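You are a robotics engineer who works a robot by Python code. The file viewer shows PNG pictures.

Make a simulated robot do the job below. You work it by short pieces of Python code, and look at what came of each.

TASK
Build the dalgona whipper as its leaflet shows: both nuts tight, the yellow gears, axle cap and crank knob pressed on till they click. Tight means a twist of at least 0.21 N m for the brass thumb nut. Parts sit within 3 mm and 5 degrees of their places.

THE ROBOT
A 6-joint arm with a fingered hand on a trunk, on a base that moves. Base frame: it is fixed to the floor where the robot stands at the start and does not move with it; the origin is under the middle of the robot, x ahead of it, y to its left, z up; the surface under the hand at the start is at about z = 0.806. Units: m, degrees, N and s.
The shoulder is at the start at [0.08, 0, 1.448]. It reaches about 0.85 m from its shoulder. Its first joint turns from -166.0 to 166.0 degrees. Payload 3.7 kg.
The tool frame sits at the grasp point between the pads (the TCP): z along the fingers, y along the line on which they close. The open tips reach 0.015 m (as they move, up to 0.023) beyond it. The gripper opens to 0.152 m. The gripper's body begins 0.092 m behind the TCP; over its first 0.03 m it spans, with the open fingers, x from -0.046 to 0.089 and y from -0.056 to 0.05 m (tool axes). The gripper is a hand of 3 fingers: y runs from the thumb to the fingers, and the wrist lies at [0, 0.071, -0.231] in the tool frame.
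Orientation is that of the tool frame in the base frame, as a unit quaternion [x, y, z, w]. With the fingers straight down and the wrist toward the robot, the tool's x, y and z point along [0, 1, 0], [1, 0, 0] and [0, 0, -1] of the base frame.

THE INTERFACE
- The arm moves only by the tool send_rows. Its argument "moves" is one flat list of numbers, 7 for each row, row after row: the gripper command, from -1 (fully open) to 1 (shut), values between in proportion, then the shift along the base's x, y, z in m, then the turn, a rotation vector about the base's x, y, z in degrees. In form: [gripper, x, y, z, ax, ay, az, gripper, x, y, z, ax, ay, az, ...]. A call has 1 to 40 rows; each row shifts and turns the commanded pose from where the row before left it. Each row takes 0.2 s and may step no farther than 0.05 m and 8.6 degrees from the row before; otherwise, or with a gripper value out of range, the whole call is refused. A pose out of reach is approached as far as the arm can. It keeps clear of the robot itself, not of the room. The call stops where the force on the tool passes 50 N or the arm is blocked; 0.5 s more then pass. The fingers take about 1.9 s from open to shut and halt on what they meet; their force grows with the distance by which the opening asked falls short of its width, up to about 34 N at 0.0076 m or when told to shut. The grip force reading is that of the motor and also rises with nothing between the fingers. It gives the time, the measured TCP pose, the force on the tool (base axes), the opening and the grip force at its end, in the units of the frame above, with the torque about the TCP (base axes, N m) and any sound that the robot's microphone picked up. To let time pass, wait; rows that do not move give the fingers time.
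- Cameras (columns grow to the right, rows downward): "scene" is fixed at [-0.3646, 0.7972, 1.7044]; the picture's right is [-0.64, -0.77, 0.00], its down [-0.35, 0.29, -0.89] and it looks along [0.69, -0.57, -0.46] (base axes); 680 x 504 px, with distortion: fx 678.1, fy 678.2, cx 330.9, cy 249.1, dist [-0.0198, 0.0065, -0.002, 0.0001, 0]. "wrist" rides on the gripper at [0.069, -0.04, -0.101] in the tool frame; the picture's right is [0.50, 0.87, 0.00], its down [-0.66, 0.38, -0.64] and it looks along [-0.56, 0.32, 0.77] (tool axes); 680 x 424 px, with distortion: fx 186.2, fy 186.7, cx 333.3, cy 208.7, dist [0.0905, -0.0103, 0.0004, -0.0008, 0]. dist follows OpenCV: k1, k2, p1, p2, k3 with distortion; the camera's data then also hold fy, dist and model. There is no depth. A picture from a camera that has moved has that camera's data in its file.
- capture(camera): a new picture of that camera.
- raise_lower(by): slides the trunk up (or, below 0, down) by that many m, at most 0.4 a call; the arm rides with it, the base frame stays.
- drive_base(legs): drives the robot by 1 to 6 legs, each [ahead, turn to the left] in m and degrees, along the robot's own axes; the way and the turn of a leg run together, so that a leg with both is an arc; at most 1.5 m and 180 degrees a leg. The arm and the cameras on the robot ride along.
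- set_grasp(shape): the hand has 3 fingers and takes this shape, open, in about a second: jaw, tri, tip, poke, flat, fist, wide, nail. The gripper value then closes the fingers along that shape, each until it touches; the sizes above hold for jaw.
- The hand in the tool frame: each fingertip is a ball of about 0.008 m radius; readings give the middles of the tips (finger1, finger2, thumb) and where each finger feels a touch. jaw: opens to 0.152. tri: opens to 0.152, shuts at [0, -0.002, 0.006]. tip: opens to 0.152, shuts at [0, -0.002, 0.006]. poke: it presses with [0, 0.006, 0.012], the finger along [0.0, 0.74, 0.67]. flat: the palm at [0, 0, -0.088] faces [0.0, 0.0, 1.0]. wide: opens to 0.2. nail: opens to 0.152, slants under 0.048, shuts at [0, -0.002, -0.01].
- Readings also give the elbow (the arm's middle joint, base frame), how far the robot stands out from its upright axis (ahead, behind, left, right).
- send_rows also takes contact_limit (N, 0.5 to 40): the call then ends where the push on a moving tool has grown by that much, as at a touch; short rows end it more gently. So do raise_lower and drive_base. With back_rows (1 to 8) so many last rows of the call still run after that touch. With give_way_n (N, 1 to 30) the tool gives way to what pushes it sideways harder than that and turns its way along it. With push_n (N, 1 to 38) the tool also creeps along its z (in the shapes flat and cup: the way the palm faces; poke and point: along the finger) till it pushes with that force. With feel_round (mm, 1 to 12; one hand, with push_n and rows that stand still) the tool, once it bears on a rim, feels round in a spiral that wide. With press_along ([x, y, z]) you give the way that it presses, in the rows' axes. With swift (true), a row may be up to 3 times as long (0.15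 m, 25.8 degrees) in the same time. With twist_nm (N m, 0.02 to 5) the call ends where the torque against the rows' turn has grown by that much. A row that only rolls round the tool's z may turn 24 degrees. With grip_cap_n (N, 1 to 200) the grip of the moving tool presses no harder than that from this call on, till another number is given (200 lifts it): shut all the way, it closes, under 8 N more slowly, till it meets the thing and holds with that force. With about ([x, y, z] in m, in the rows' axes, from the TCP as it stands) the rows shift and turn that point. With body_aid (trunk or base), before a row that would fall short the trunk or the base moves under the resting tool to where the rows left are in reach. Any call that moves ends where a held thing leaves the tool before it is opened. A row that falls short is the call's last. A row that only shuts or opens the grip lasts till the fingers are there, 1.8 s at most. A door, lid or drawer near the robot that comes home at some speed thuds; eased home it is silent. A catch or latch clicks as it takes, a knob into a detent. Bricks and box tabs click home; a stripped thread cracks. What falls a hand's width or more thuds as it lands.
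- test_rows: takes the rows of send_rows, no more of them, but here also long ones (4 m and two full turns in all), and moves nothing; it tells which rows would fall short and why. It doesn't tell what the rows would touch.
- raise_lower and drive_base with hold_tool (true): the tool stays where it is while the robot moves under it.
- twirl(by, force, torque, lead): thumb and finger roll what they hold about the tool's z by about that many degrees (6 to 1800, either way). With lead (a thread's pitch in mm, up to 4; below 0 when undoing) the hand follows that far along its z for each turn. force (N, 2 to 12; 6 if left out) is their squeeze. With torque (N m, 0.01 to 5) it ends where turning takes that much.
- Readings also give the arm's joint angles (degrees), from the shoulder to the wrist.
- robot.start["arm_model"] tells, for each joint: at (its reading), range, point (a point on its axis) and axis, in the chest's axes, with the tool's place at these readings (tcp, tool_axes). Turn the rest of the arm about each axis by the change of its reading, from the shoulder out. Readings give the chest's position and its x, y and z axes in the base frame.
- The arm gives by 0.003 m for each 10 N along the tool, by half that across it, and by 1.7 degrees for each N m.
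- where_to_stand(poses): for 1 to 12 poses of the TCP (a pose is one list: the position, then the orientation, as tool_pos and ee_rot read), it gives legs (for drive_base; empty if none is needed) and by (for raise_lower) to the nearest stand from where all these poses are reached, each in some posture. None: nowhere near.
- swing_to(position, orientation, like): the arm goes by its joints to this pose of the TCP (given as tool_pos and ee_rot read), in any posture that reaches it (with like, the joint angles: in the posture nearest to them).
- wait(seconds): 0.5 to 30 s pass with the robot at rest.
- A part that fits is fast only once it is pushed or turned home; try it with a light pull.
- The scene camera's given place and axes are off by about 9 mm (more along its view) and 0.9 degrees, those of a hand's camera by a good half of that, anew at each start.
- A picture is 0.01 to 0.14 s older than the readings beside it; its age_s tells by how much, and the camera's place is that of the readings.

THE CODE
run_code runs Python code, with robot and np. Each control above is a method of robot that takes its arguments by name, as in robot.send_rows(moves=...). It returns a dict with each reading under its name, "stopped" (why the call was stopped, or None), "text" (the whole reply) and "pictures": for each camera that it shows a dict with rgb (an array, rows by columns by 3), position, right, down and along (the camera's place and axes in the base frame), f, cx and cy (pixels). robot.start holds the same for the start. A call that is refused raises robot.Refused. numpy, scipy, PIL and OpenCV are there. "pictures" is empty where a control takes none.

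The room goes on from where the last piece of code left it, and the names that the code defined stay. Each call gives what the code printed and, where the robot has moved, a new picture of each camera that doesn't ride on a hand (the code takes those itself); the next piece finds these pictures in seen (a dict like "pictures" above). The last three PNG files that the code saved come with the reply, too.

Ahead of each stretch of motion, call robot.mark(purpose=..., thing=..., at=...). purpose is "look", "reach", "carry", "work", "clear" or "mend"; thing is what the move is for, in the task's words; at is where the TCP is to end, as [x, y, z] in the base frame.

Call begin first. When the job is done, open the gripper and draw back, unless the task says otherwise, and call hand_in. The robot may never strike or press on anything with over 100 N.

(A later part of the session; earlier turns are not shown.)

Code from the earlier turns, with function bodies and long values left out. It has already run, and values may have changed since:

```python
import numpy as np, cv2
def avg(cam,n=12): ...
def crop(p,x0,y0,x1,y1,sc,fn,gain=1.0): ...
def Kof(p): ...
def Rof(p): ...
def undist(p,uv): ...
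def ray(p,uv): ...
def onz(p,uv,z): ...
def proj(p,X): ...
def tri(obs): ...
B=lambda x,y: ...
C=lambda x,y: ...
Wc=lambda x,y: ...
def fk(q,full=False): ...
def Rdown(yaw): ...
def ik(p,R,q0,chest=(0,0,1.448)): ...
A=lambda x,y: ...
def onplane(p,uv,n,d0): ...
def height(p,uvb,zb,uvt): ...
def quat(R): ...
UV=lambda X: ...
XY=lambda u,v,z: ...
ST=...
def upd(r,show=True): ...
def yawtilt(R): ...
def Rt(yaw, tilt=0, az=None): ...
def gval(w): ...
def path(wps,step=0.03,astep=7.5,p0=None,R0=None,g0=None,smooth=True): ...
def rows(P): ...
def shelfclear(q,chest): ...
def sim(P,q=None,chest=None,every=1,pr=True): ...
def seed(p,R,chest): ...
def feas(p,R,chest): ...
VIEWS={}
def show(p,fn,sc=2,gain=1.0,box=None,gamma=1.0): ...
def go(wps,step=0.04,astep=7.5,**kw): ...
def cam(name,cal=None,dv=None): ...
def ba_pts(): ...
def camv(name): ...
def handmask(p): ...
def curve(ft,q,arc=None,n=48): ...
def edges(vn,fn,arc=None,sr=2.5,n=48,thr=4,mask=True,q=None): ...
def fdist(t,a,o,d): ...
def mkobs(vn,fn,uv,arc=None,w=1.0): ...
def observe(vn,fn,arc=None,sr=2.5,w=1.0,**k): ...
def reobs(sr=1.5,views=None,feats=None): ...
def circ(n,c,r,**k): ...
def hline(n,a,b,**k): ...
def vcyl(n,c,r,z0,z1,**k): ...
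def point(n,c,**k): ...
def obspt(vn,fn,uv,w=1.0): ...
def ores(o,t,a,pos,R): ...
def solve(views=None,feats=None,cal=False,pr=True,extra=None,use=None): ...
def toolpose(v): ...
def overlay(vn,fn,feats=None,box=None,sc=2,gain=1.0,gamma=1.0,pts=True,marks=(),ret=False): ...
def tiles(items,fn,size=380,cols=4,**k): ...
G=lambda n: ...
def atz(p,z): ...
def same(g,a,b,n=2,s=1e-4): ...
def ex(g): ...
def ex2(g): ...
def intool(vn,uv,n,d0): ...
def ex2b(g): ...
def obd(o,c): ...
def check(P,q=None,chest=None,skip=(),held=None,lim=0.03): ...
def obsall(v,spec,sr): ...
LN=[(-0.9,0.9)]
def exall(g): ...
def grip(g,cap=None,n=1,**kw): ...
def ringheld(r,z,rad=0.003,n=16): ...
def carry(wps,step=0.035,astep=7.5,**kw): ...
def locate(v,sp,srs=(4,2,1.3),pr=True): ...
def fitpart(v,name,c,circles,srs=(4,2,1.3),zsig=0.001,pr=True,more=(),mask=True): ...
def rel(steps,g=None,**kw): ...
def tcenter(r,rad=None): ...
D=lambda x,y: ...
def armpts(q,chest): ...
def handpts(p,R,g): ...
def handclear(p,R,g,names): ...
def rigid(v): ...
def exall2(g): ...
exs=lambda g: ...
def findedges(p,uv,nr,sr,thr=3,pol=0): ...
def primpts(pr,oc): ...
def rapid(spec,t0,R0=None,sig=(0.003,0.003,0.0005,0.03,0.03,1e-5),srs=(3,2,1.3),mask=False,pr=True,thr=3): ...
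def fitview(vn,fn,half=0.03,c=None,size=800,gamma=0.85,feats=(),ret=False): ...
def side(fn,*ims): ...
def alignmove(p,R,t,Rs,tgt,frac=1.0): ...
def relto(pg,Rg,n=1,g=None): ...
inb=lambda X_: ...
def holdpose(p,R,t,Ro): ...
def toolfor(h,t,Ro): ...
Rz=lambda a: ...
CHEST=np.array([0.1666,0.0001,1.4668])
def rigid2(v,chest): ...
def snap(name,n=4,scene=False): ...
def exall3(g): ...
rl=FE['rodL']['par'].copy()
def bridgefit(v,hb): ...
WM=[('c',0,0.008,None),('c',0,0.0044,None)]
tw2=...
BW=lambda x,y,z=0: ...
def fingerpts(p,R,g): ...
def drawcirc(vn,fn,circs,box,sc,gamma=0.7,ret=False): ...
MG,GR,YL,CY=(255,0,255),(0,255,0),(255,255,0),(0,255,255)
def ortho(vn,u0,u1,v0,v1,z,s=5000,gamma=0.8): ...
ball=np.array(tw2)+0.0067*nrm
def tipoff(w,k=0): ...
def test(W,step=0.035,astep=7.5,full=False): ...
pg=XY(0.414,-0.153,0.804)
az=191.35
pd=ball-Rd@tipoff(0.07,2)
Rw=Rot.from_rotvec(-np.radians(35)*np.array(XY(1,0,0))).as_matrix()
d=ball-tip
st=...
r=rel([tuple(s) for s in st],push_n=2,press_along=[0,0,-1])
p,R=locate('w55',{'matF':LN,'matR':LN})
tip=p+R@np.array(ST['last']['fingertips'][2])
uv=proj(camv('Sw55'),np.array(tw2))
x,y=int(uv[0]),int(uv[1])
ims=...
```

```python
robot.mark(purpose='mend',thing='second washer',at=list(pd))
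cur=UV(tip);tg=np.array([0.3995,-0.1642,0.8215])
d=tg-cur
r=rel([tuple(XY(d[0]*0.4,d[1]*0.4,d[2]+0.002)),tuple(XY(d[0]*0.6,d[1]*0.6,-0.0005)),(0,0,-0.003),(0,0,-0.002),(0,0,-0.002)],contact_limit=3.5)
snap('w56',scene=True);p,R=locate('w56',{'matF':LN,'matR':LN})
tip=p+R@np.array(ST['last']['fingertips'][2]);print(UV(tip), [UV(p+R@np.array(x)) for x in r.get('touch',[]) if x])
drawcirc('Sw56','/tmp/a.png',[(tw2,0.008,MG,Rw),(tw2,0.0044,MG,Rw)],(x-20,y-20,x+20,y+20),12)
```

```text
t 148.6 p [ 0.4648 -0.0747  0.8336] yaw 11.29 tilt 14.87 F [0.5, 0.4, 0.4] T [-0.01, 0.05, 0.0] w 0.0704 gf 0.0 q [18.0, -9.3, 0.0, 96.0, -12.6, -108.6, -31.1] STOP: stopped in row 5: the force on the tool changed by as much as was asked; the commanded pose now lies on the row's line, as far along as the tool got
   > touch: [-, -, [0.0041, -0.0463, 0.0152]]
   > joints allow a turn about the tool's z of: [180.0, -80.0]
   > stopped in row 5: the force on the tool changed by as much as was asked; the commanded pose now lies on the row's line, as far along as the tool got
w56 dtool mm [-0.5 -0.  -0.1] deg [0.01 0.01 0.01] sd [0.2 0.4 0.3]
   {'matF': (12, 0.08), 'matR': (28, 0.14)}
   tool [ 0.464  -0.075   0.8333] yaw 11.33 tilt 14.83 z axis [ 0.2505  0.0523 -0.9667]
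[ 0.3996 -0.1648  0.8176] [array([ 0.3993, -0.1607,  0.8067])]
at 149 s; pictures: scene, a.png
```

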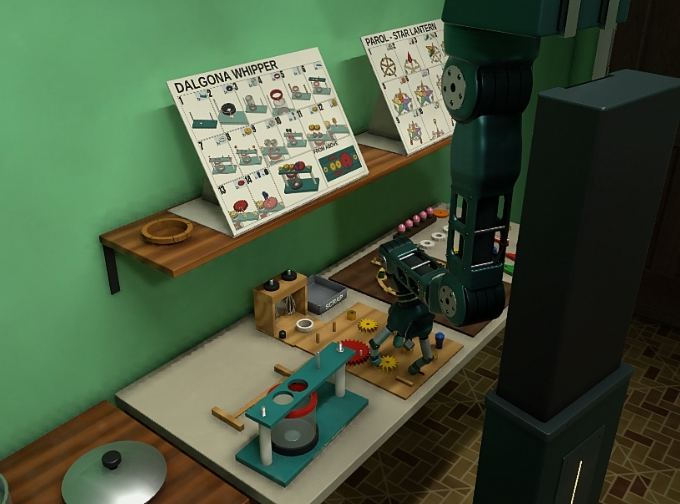

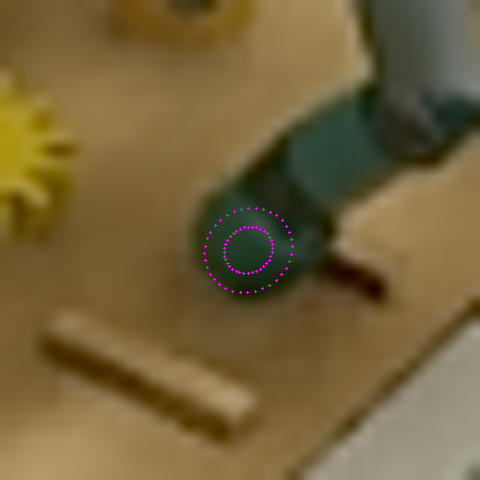

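```python
robot.mark(purpose='work',thing='second washer',at=list(ST['p']+XY(0.0145,0.011,-0.004)))
st=[XY(0,0,-0.001),XY(0,0.0015,-0.001),XY(0.0005,0.002,-0.0012),XY(0.001,0.002,-0.0008)]
r=rel([tuple(s) for s in st]+[(0,0,0)]*2,contact_limit=12)
snap('w57',scene=True);p,R=locate('w57',{'matF':LN,'matR':LN})
tip=p+R@np.array(ST['last']['fingertips'][2]);print(UV(tip), [UV(p+R@np.array(x)) for x in r.get('touch',[]) if x])
drawcirc('Sw57','/tmp/a.png',[(tw2,0.008,MG,Rw),(tw2,0.0044,MG,Rw)],(x-20,y-20,x+20,y+20),12)
```

```text
t 150.1 p [ 0.4637 -0.0707  0.832 ] yaw 11.29 tilt 14.54 F [0.6, -2.0, 6.4] T [-0.07, 0.25, 0.06] w 0.0699 gf 0.1 q [16.4, -9.3, 0.0, 95.6, -12.3, -108.7, -29.5] STOP: None
   > mean force: [-0.86, -1.55, 6.11]
   > touch: [-, -, [0.0004, -0.045, 0.0134]]
   > joints allow a turn about the tool's z of: [180.0, -80.0]
w57 dtool mm [-0.2 -0.  -0. ] deg [0. 0. 0.] sd [0.2 0.4 0.3]
   {'matF': (12, 0.11), 'matR': (27, 0.12)}
   tool [ 0.4644 -0.0697  0.8317] yaw 11.40 tilt 14.52 z axis [ 0.2459  0.0492 -0.9681]
[ 0.4021 -0.16    0.8179] [array([ 0.4014, -0.1594,  0.8075])]
at 150 s; pictures: scene, a.png
```

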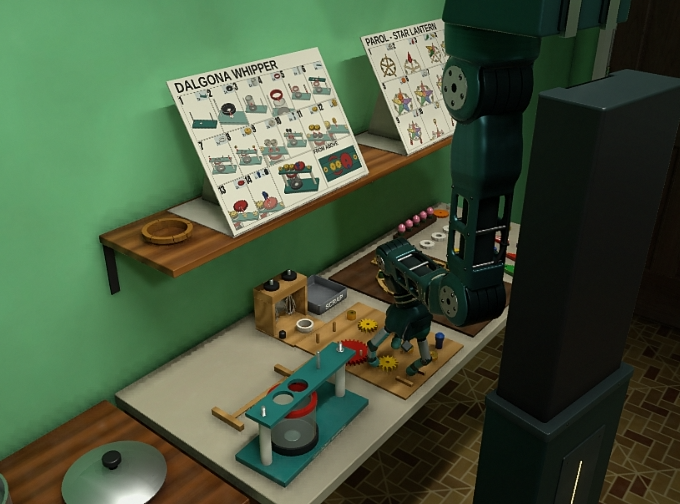

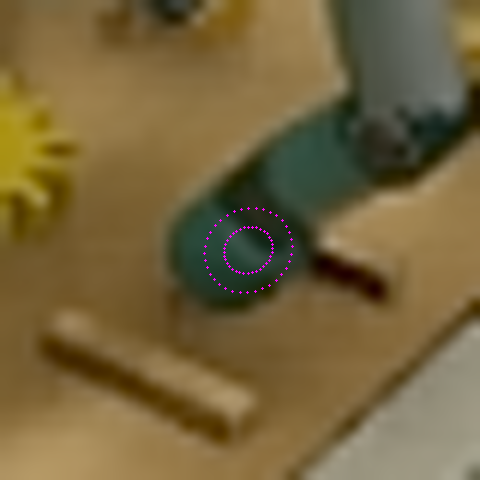

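```python
ims=[drawcirc(v,None,[],(230,125,310,205),7,gamma=0.55,ret=True) for v in ('w56','w57')]
side('/tmp/a.png',*ims)
ims=[drawcirc(v,None,[],(x-16,y-16,x+16,y+16),16,gamma=0.6,ret=True) for v in ('Sw55','Sw56','Sw57')]
side('/tmp/b.png',*ims)
```

```text
at 150 s; pictures: a.png, b.png
```

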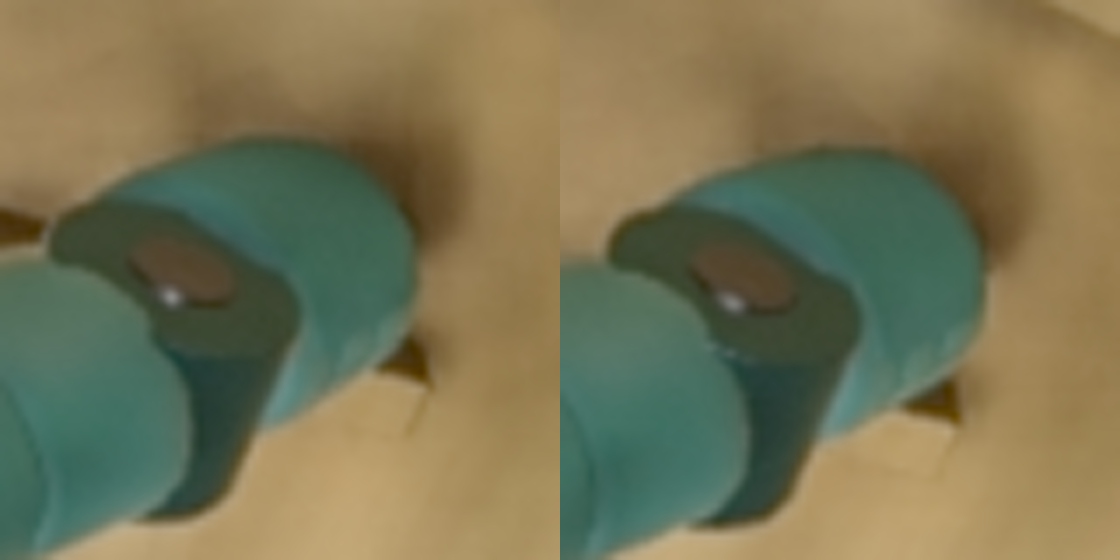

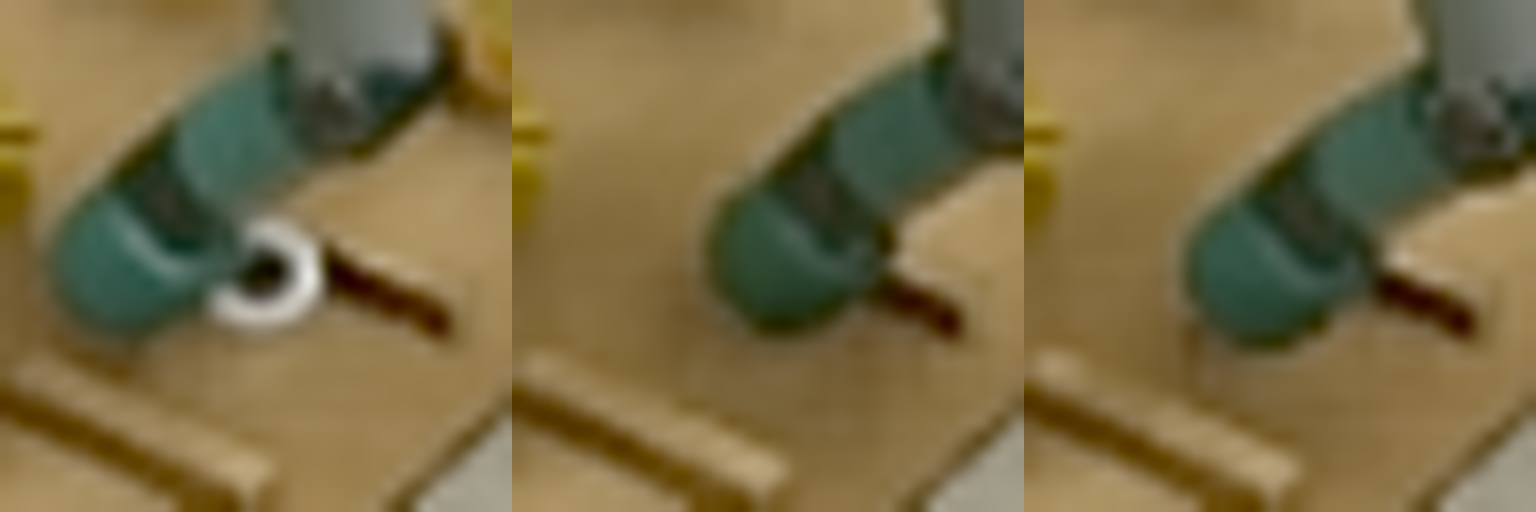

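```python
st=[XY(0.002,0.002,0.0004),XY(0.003,0.002,0),XY(0.003,0.002,0),XY(0.003,0.0015,0),XY(0.002,0.0005,0)]
r=rel([tuple(s) for s in st],contact_limit=12)
snap('w58',scene=True);p,R=locate('w58',{'matF':LN,'matR':LN})
tip=p+R@np.array(ST['last']['fingertips'][2]);print(UV(tip), [UV(p+R@np.array(x)) for x in r.get('touch',[]) if x])
drawcirc('Sw58','/tmp/a.png',[],(x-20,y-20,x+20,y+20),12)
```

```text
t 151.6 p [ 0.4753 -0.0587  0.8316] yaw 11.29 tilt 14.29 F [-1.0, -0.5, 7.9] T [-0.13, 0.34, -0.04] w 0.0703 gf 0.0 q [13.3, -7.8, 0.0, 94.3, -11.1, -109.8, -26.2] STOP: None
   > touch: [-, -, [-0.0038, -0.046, 0.0146]]
   > joints allow a turn about the tool's z of: [170.0, -90.0]
w58 dtool mm [-0.8 -0.2  0.2] deg [-0.    0.01  0.01] sd [0.2 0.4 0.3]
   {'matF': (12, 0.1), 'matR': (27, 0.14)}
   tool [ 0.4752 -0.0591  0.8322] yaw 11.30 tilt 14.27 z axis [ 0.2418  0.0479 -0.9691]
[ 0.4139 -0.1515  0.8175] [array([ 0.4133, -0.1552,  0.8067])]
at 152 s; pictures: scene, a.png
```

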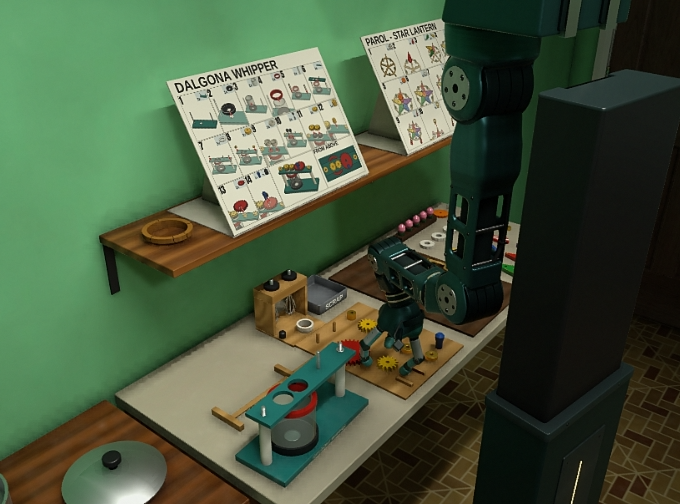

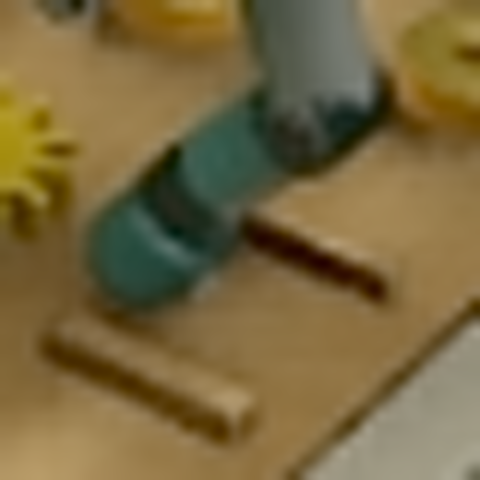

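```python
side('/tmp/a.png',ortho('w58',0.37,0.45,-0.19,-0.115,0.807,8000,0.6),ortho('Sw58',0.37,0.45,-0.19,-0.115,0.807,8000,0.6))
```

```text
at 152 s; pictures: a.png
```

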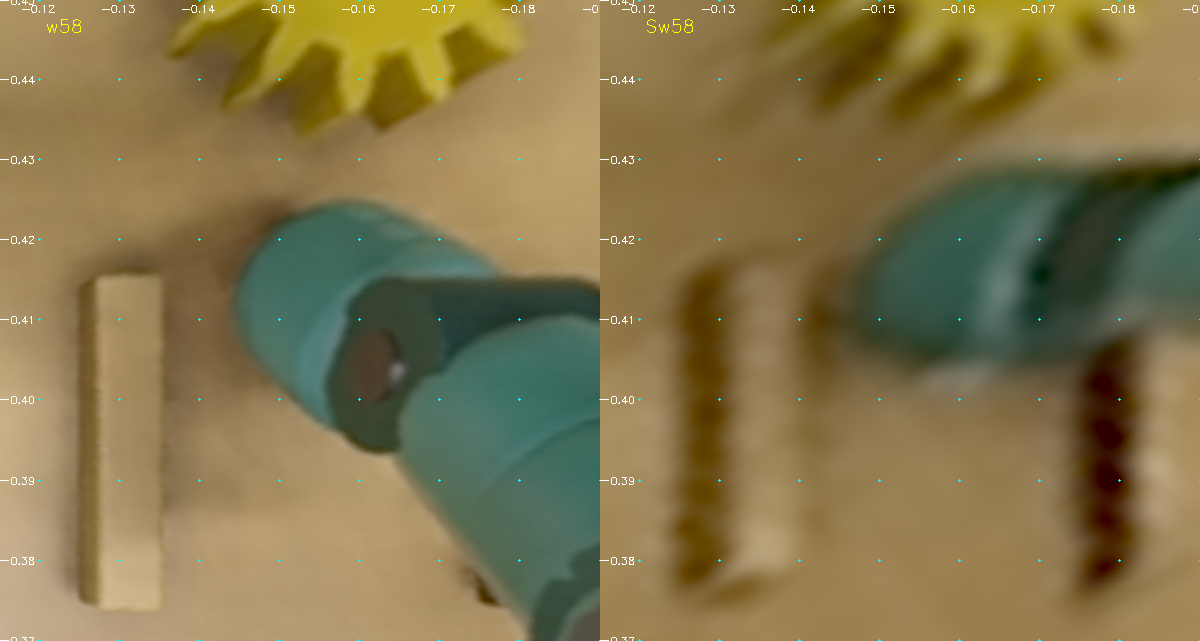

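```python
r=rel([tuple(XY(0.0025,0.0035,0.0004)),tuple(XY(0.0025,0.0033,0))],contact_limit=12)
robot.mark(purpose='reach',thing='second washer',at=list(pg))
p=ST['p'].copy()
W=[(p+[0,0,0.012],Rt(11.35,14.5,az),gval(0.07)),(pg+XY(0.018,0.002,0.041),Rt(11.35,12,az),gval(0.04),0.02),(pg+[0,0,0.026],Rt(11.35,8,az),gval(0.022),0.015)]
test(W);check(path(W,0.035),chest=CHEST,lim=0.008)
r=go(W,0.035)
print(r['fingertips'])
snap('w59',scene=True);p,R=locate('w59',{'matF':LN,'matR':LN})
side('/tmp/a.png',ortho('w59',0.37,0.45,-0.19,-0.115,0.807,8000,0.6),ortho('Sw59',0.37,0.45,-0.19,-0.115,0.807,8000,0.6))
```

```text
t 152.5 p [ 0.4789 -0.0514  0.833 ] yaw 11.45 tilt 14.45 F [-0.8, -0.8, 5.3] T [-0.08, 0.24, 0.01] w 0.0705 gf 0.1 q [11.4, -7.6, 0.0, 94.2, -10.2, -110.1, -24.3] STOP: None
   > touch: [-, -, [-0.004, -0.0463, 0.0146]]
   > joints allow a turn about the tool's z of: [170.0, -100.0]
5 rows: every row is in reach
fingertips at the last pose, as now bent (base frame): [[0.452, -0.026, 0.826], [0.466, -0.101, 0.826], [0.396, -0.076, 0.817]]
rows 5 joint margin (np.float64(1.0), 3, 'j6') end q [  15.  -10.   95.  -15. -114.  -29.]
   {'mat/finger': (0.003, 0), 'yg1/finger': (0.0056, 0), 'rail2/finger': (0.0061, 0)}
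t 154.2 p [ 0.4368 -0.0682  0.8285] yaw 11.32 tilt 8.56 F [-0.4, 0.4, 0.3] T [0.0, 0.03, 0.04] w 0.0393 gf 0.1 q [15.3, -9.9, 0.0, 94.9, -14.7, -113.0, -29.1] STOP: None
   > joints allow a turn about the tool's z of: [10.0, -80.0]
[[0.0201, 0.0114, -0.0095], [-0.0194, 0.0108, -0.0099], [-0.0004, -0.0257, -0.0106]]
w59 dtool mm [-0.1 -0.  -0.1] deg [0.   0.01 0.03] sd [0.2 0.4 0.3]
   {'matF': (28, 0.15), 'matR': (31, 0.08)}
   tool [ 0.4367 -0.0681  0.8282] yaw 11.42 tilt 8.57 z axis [ 0.1459  0.0304 -0.9888]
at 154 s; pictures: scene, a.png
```

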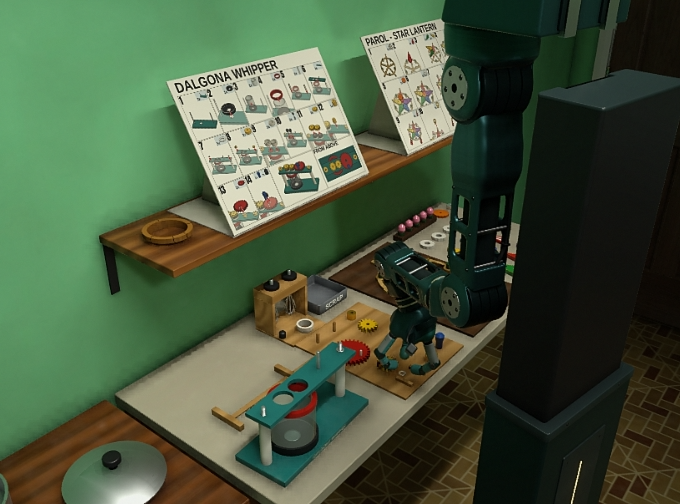

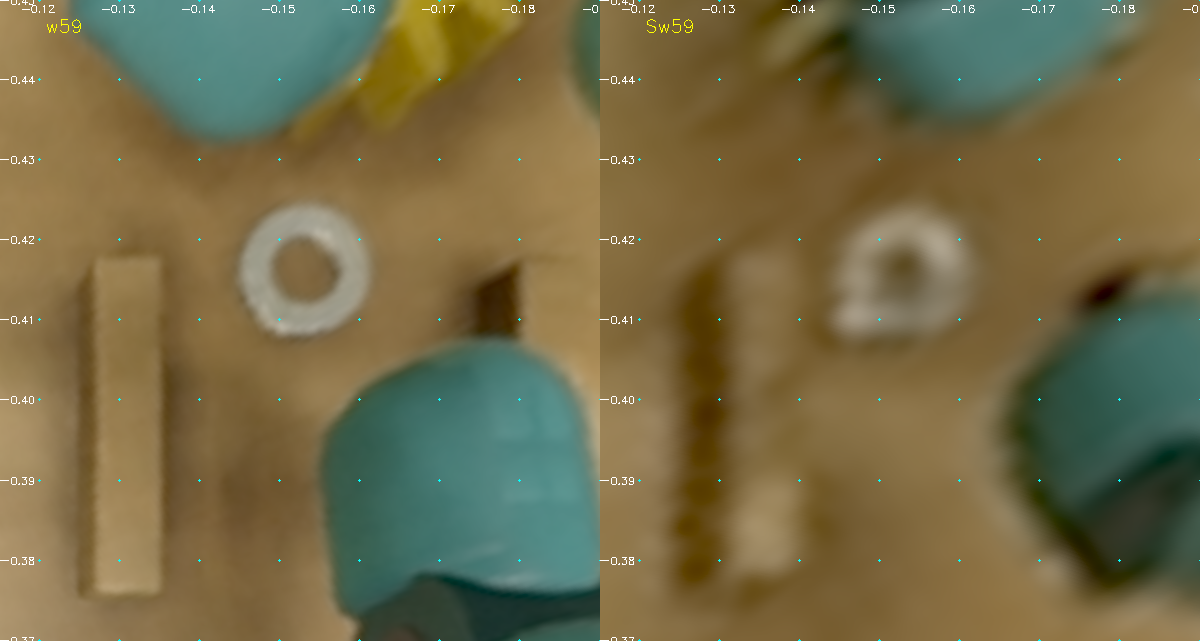

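```python
tw2f,_=rapid({'w59':WM},XY(0.4163,-0.153,0.8066),sig=(0.003,0.003,0.0002,1e-5,1e-5,1e-5));print(UV(tw2f))
pg=np.array(XY(UV(tw2f)[0]-0.001,UV(tw2f)[1],0.808))
W=[(pg+[0,0,0.009],Rt(11.35,4.5,az),gval(0.022)),(pg,Rt(11.35,2.2,az),gval(0.022),0.005)]
test(W)
r=go(W,0.012,3,contact_limit=3)
snap('w60',scene=True);p,R=locate('w60',{'matF':LN,'matR':LN});print(UV(p))
t,_=rapid({'w60':WM},tw2f,sig=(0.003,0.003,0.0002,1e-5,1e-5,1e-5));print(UV(t)-UV(p))
show(VIEWS['w60'],'/tmp/a.png',4,box=(230,110,440,290))
```

```text
fit [ 0.4385 -0.0683  0.8066] axis [ 0. -0.  1.] yaw -0.00 sd [0.14 0.12 0.2  0.01 0.01 0.01] [('w59', 'c', 48, 0.08), ('w59', 'c', 48, 0.11)]
[ 0.4165 -0.1533  0.8066]
3 rows: every row is in reach
fingertips at the last pose, as now bent (base frame): [[0.445, -0.048, 0.818], [0.452, -0.085, 0.818], [0.412, -0.074, 0.817]]
t 155.5 p [ 0.437 -0.068  0.809] yaw 11.45 tilt 1.88 F [0.0, 0.1, 0.1] T [0.03, -0.02, 0.02] w 0.0214 gf 0.1 q [12.6, -4.5, 0.0, 84.1, -15.9, -114.5, -26.0] STOP: None
   > joints allow a turn about the tool's z of: [0.0, -100.0]
w60 dtool mm [-0.2  0.  -0.2] deg [0.01 0.02 0.  ] sd [0.2 0.4 0.3]
   {'matF': (18, 0.11), 'matR': (31, 0.08)}
   tool [ 0.4372 -0.0683  0.8093] yaw 11.37 tilt 1.82 z axis [ 0.0308  0.0082 -0.9995]
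[ 0.4152 -0.153   0.8093]
fit [ 0.4381 -0.0683  0.8066] axis [-0.  0.  1.] yaw -0.00 sd [0.13 0.13 0.2  0.01 0.01 0.01] [('w60', 'c', 48, 0.2), ('w60', 'c', 48, 0.26)]
[ 0.0009 -0.0002 -0.0027]
at 155 s; pictures: scene, a.png
```

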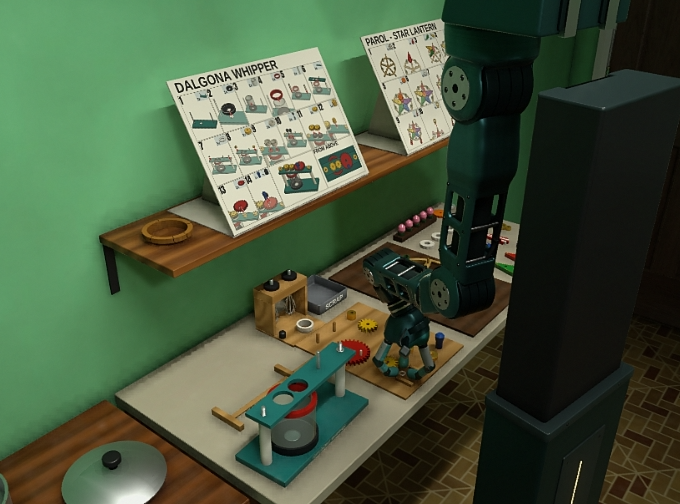

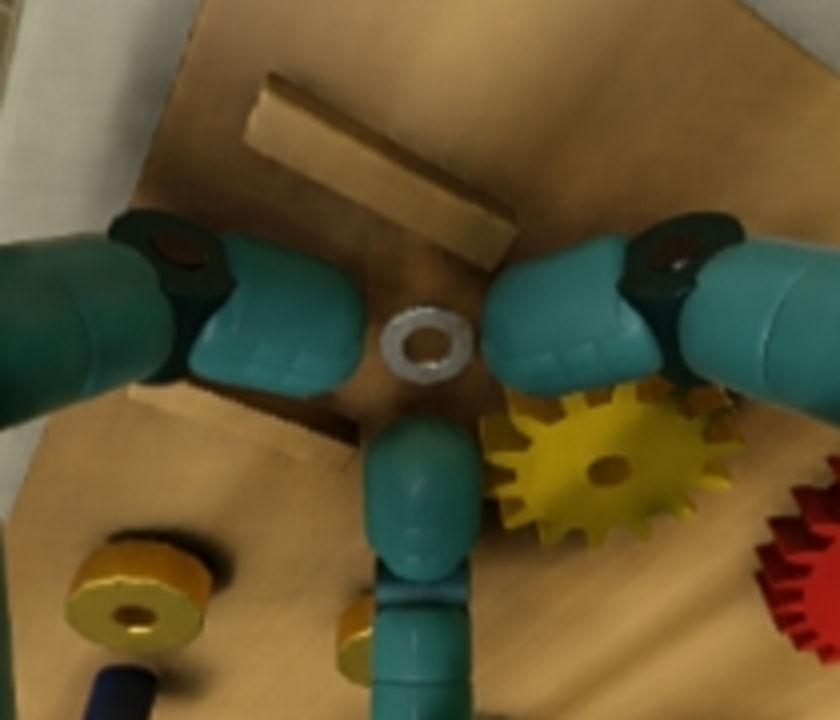

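```python
ax=np.array(XY(0,1,0))
r=rel([(0.0003,0,-0.0035)+tuple(ax*0.6)],contact_limit=3)
r=rel([(0,0,0)]*6,push_n=3)
if r['contact_force'][2]<1.8: r=rel([(0,0,0)]*4,push_n=3)
r=grip(1.0,cap=5,n=2,push_n=3)
snap('w61');show(VIEWS['w61'],'/tmp/a.png',4,box=(230,110,440,290))
```

```text
t 156.1 p [ 0.4369 -0.0678  0.8047] yaw 11.45 tilt 1.38 F [0.1, -0.3, 0.3] T [0.02, 0.02, 0.01] w 0.0212 gf 0.0 q [12.2, -4.1, 0.0, 82.5, -16.0, -113.8, -25.3] STOP: None
   > joints allow a turn about the tool's z of: [10.0, -110.0]
t 157.8 p [ 0.4373 -0.0684  0.8052] yaw 11.45 tilt 1.38 F [-1.4, 0.1, 3.6] T [-0.09, 0.07, -0.03] w 0.0219 gf 0.0 q [12.1, -4.0, 0.0, 82.2, -16.0, -113.7, -25.2] STOP: None
   > mean force: [-0.32, 0.01, 2.45]
   > touch: [-, -, [-0.0002, -0.0187, -0.0017]]
   > joints allow a turn about the tool's z of: [10.0, -110.0]
t 158.8 p [ 0.4378 -0.0686  0.805 ] yaw 11.45 tilt 1.38 F [-0.5, -0.1, 2.6] T [0.01, 0.0, 0.0] w 0.0103 gf 5.0 q [12.2, -4.0, 0.0, 82.2, -16.0, -113.5, -25.2] STOP: None
   > mean force: [0.07, -0.2, 3.68]
   > touch: [[0.0068, 0.005, -0.0029], [-0.0067, 0.0038, -0.0023], [0.0, -0.0086, -0.0032]]
   > joints allow a turn about the tool's z of: [10.0, -110.0]
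   tips [[0.0122, 0.0066, -0.0099], [-0.0118, 0.0063, -0.0091], [-0.0005, -0.0125, -0.01]]
at 159 s; pictures: scene, a.png
```

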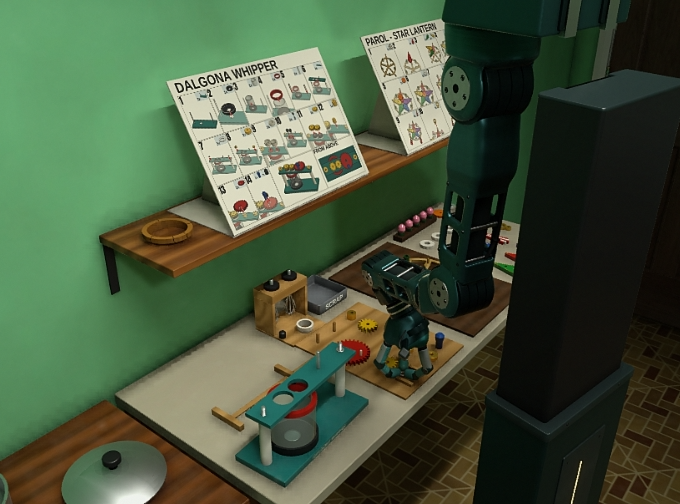

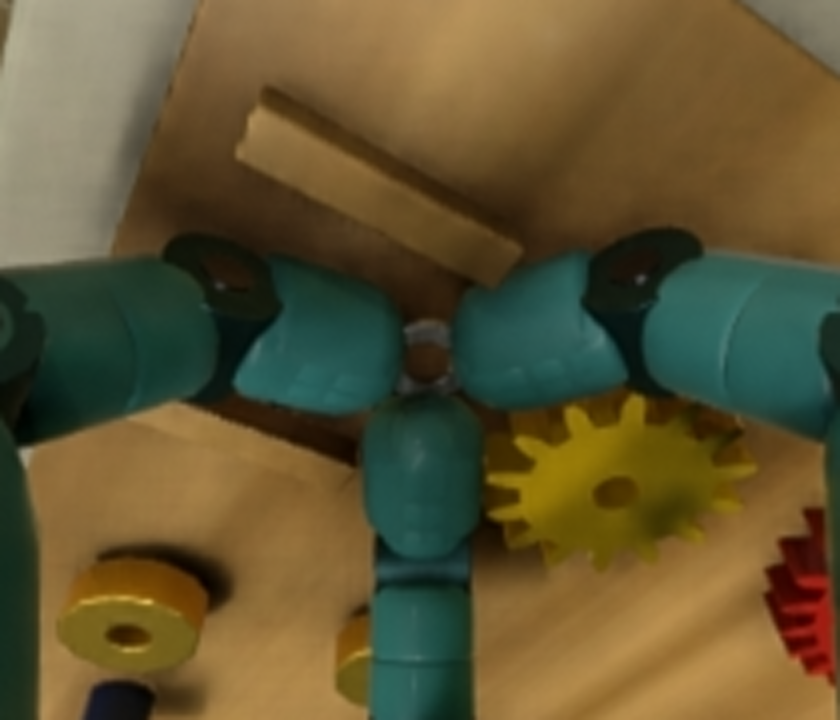

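```python
robot.mark(purpose='carry',thing='second washer',at=[rl[0],rl[1],0.924])
p=ST['p'].copy()
W=[(p+[0,0,0.016],Rt(11.35,5.5,az),1.0,0.008),(p+[0.005,0.005,0.05],Rt(42,8,az),1.0),((0.49,0.0,0.91),Rt(98,3,az),1.0),((0.505,0.10,0.965),Rt(133),1.0),((0.455,0.25,0.972),Rt(160),1.0),((rl[0]+0.003,rl[1]-0.003,0.96),Rt(170),1.0),((rl[0],rl[1],0.949),Rt(170),1.0)]
t=test(W);check(path(W,0.035),chest=CHEST,lim=0.02)
if 'every row' in t:
    r=carry(W)
    snap('w62',scene=True);p,R=locate('w62',{'bF':LN,'bB':LN,'bL':LN,'hA':None,'hB':None,'baseF':LN,'baseB':LN})
    tw=p+R@np.array([0,0,-0.003]);print(tw, tw[:2]-np.array(rl[:2]))
    overlay('w62','/tmp/b.png',None,None,2)
    drawcirc('w62','/tmp/a.png',[(tw,0.008,MG),(tw,0.0044,MG),((rl[0],rl[1],0.942),0.004,YL),((rl[0],rl[1],0.924),0.004,GR)],(310,165,364,219),16)
```

```text
29 rows: every row is in reach
fingertips at the last pose, as now bent (base frame): [[0.394, 0.297, 0.958], [0.399, 0.32, 0.958], [0.416, 0.306, 0.958]]
rows 29 joint margin (np.float64(1.1), 2, 'j6') end q [ -75.    6.  102.  -41. -100. -106.]
   {'yg1/finger': (0.0005, 0), 'mat/finger': (0.0007, 0), 'rail2/finger': (0.0043, 0), 'rail1/finger': (0.0044, 0), 'table/finger': (0.0057, 0), 'rodL/finger': (0.0105, 29), 'axle/finger': (0.0108, 22), 'nut2/finger': (0.0139, 0), 'rodR/finger': (0.0147, 18), 'br0/finger': (0.0153, 17)}
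t 165.1 p [0.4053 0.3065 0.9494] yaw 169.70 tilt 0.36 F [0.1, -0.1, -0.7] T [0.0, 0.0, 0.0] w 0.0102 gf 5.5 q [-74.5, 6.3, 0.0, 101.7, -40.5, -100.6, -105.7] STOP: None
   > touch: [[0.0069, 0.0051, -0.0029], [-0.0055, 0.0028, -0.0033], [-0.0013, -0.0082, -0.0031]]
   > joints allow a turn about the tool's z of: [20.0, -60.0]
w62 dtool mm [-0.  -0.4 -0.1] deg [-0.    0.01 -0.04] sd [0.1 0.2 0.2]
   {'bF': (15, 0.2), 'bB': (17, 0.19), 'hA': (19, 0.39), 'hB': (42, 0.22), 'baseB': (8, 0.17)}
   tool [0.4043 0.3067 0.9484] yaw 169.67 tilt 0.22 z axis [-0.0037 -0.0011 -1.    ]
[0.4043 0.3067 0.9514] [ 0.0002 -0.0012]
at 165 s; pictures: scene, b.png, a.png
```

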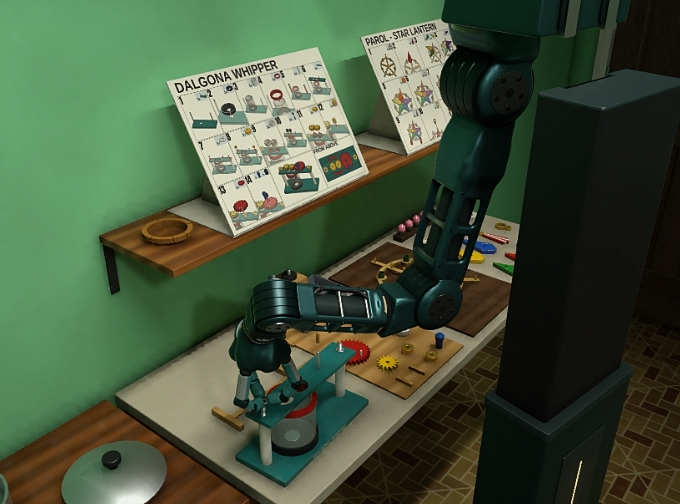

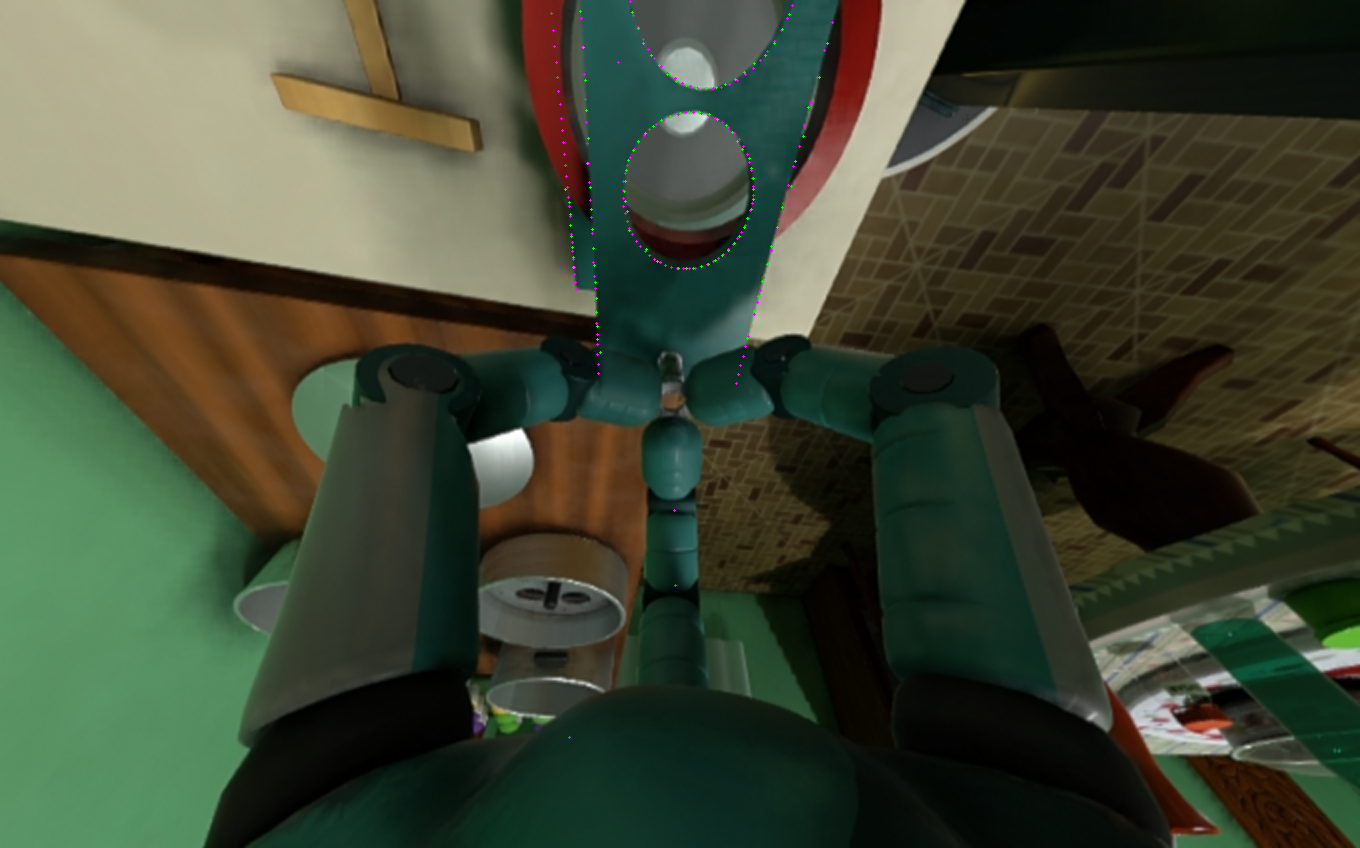

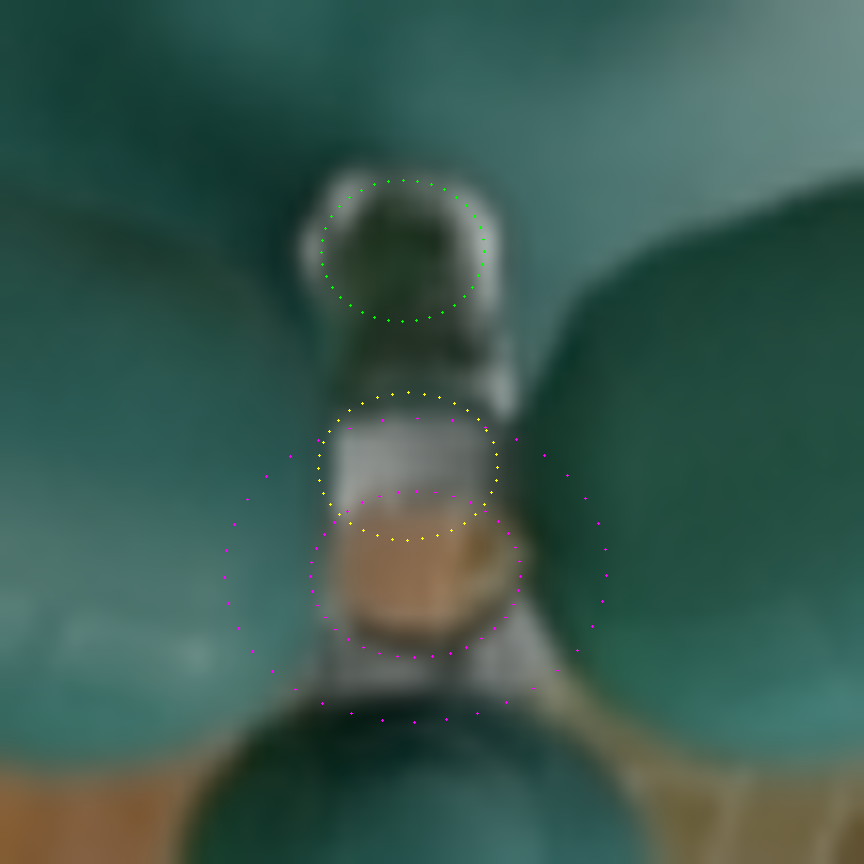

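```python
r=rel([(0.0002,0.0013,-0.003),(0,0,-0.003),(0,0,-0.003),(0,0,-0.004),(0,0,-0.004),(0,0,-0.004),(0,0,-0.0035)],g=1.0,contact_limit=3.0)
snap('w63',scene=True);p,R=locate('w63',{'bF':LN,'bB':LN,'hA':None,'hB':None})
tw=p+R@np.array([0,0,-0.003]);print(tw, tw[:2]-np.array(rl[:2]))
drawcirc('w63','/tmp/a.png',[(tw,0.008,MG),(tw,0.0044,MG),((rl[0],rl[1],0.942),0.004,YL),((rl[0],rl[1],0.924),0.004,GR)],(310,165,364,219),16)
```

```text
t 167.0 p [0.403  0.3089 0.9235] yaw 169.61 tilt 0.36 F [-0.1, -0.2, 0.4] T [-0.03, 0.02, 0.02] w 0.0103 gf 3.8 q [-74.6, 6.0, 0.0, 96.5, -39.9, -96.5, -101.9] STOP: None
   > touch: [[0.0068, 0.0036, -0.0026], [-0.005, 0.004, -0.0018], [0.0004, -0.0077, -0.0027]]
   > joints allow a turn about the tool's z of: [30.0, -60.0]
w63 dtool mm [ 0.3 -0.3  0.3] deg [ 0.   -0.01 -0.01] sd [0.1 0.1 0.1]
   {'bF': (12, 0.19), 'bB': (13, 0.15), 'hA': (14, 0.17), 'hB': (43, 0.33)}
   tool [0.4039 0.3086 0.9231] yaw 169.62 tilt 0.24 z axis [-0.0041 -0.0009 -1.    ]
[0.4039 0.3086 0.9261] [-0.0002  0.0007]
at 167 s; pictures: scene, a.png
```

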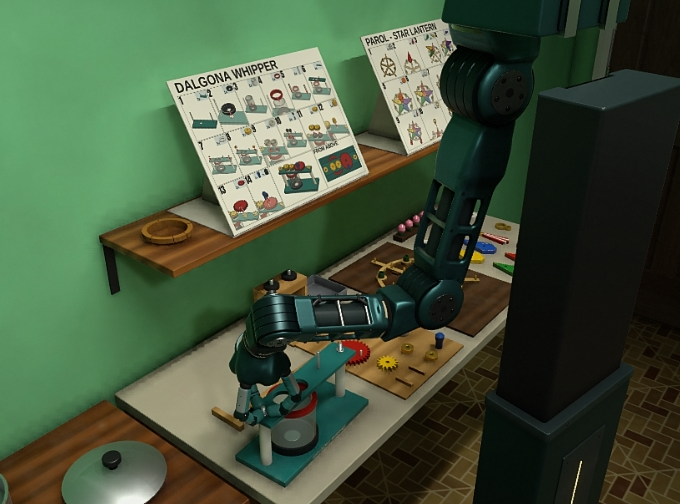

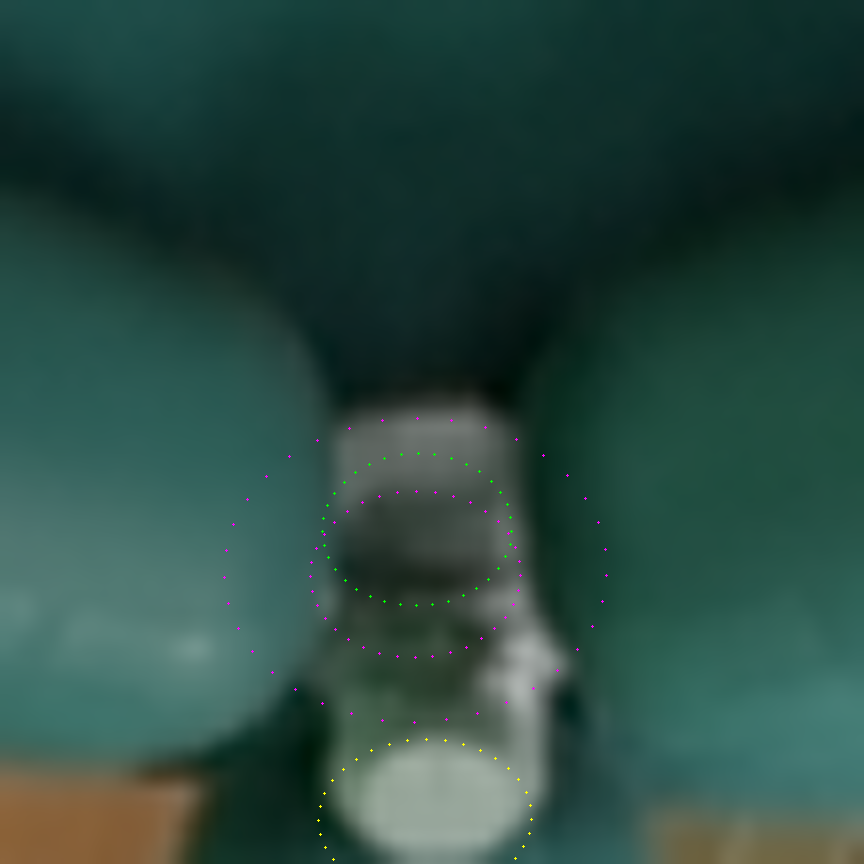

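```python
def near(X,n=8):
    items=[]
    for vn in VIEWS:
        if vn.startswith('S'): continue
        try: q=camv(vn)
        except Exception: continue
        d=np.array(X)-q['position']
        if d@q['along']<=0.02: continue
        uv=proj(q,np.array(X))
        if 8<uv[0]<672 and 8<uv[1]<416: items.append((round(float(np.linalg.norm(d)),3),vn))
    items.sort();return [v for _,v in items[:n]]
n1=np.array([0.4329,-0.1528,0.812]);n2=np.array([0.4859,-0.1325,0.812])
tiles([(v,n1,0.02,[]) for v in ('w44','w46','w47','w53','w60','w61')]+[(v,n2,0.02,[]) for v in ('w46','w47','w53','w54','w21','w28')],'/tmp/a.png',size=380,cols=4,gamma=0.8)
```

```text
at 167 s; pictures: a.png
```

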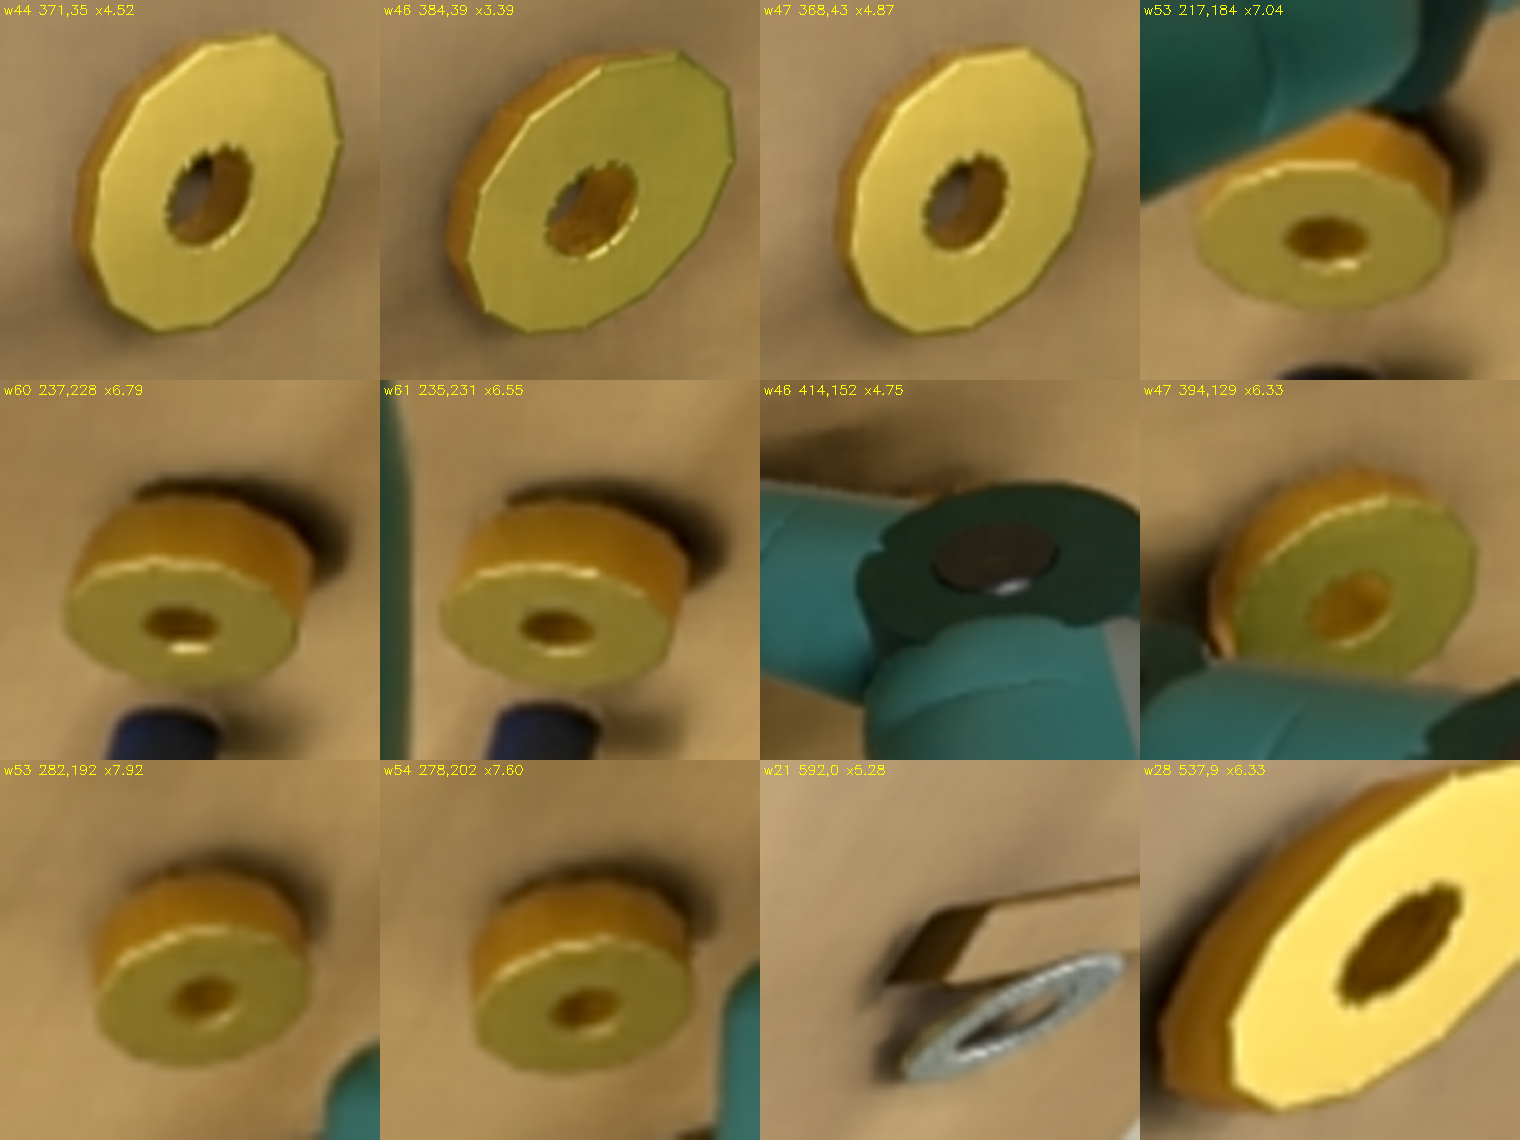

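```python
def fitring(views,c,r,arcs=None,sr=(3,2,1.3),fixz=False,pr=True):
    """level circle: centre and radius from several views; arcs dict or list"""
    x=np.r_[c,r].astype(float)
    for s_ in sr:
        ob=[]
        for vn in views:
            q=camv(vn);H,W_=q['rgb'].shape[:2];a=arcs.get(vn) if isinstance(arcs,dict) else arcs
            P,T=primpts(('c',0,1.0,a),q['position']-x[:3]);X=x[:3]+P*x[3];uv=proj(q,X);tg=proj(q,X+T*1e-4)-uv;tg/=np.linalg.norm(tg,axis=1,keepdims=True);nr=np.c_[-tg[:,1],tg[:,0]]
            ok=(uv[:,0]>3)&(uv[:,0]<W_-4)&(uv[:,1]>3)&(uv[:,1]<H-4)
            if ok.sum()<3: continue
            P,uv,nr=P[ok],uv[ok],nr[ok];s=findedges(q,uv,nr,s_,3);k=~np.isnan(s)
            if k.sum()>=3: ob.append((vn,q,P[k],uv[k]+nr[k]*s[k,None],nr[k]))
        rs=lambda x,o:((proj(o[1],x[:3]+o[2]*x[3])-o[3])*o[4]).sum(1)
        for cc in (1.5,0.6,0.4):
            Wt=[1/np.sqrt(1+(rs(x,o)/cc)**2) for o in ob]
            f=lambda x:np.concatenate([rs(x,o)*w for o,w in zip(ob,Wt)]+[[(x[2]-c[2])*(1e6 if fixz else 1)]])
            r0=f(x);J=np.stack([(f(x+np.eye(4)[i]*1e-6)-r0)/1e-6 for i in range(4)],1);x=x-np.linalg.solve(J.T@J,J.T@r0)
    if pr: print('ring',x,[(o[0],len(o[2]),round(float(np.median(np.abs(rs(x,o)))),2)) for o in ob])
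    return x
x1=fitring(['w44','w46','w47','w60','w61'],[0.4329,-0.1528,0.817],0.0133)
xi=fitring(['w44','w46','w47','w60','w61'],x1[:3],0.0044)
xb=fitring(['w44','w46','w47','w60','w61'],[x1[0],x1[1],0.807],0.0133,[(-50,50)])
x2=fitring(['w47','w53','w54','w55'],[0.4859,-0.1325,0.817],0.0133,{'w47':[(-80,80)]})
ims=[]
for v,xx in (('w61',x1),('w47',x1),('w54',x2)):
    uv=proj(camv(v),xx[:3]-[0,0,0.004]);a,b=int(uv[0]),int(uv[1])
    ims.append(drawcirc(v,None,[(xx[:3],xx[3],MG),(xx[:3],xi[3],MG),((xx[0],xx[1],0.8055),xx[3],GR)],(a-36,b-36,a+36,b+36),7,ret=True))
side('/tmp/a.png',*ims)
```

```text
ring [ 0.4327 -0.1534  0.8187  0.0132] [('w44', 48, 0.41), ('w46', 32, 0.65), ('w47', 48, 0.18), ('w60', 48, 0.52), ('w61', 45, 0.53)]
ring [ 0.4328 -0.1535  0.8187  0.0045] [('w44', 45, 0.38), ('w46', 38, 0.69), ('w47', 48, 0.25), ('w60', 48, 0.36), ('w61', 48, 0.3)]
ring [ 0.434  -0.1511  0.8084  0.0155] [('w44', 14, 0.35), ('w46', 12, 0.49), ('w47', 14, 0.34), ('w60', 14, 0.38), ('w61', 14, 0.32)]
ring [ 0.4864 -0.1332  0.8189  0.0139] [('w47', 21, 0.25), ('w53', 48, 0.16), ('w54', 48, 0.18), ('w55', 48, 0.18)]
at 167 s; pictures: a.png
```

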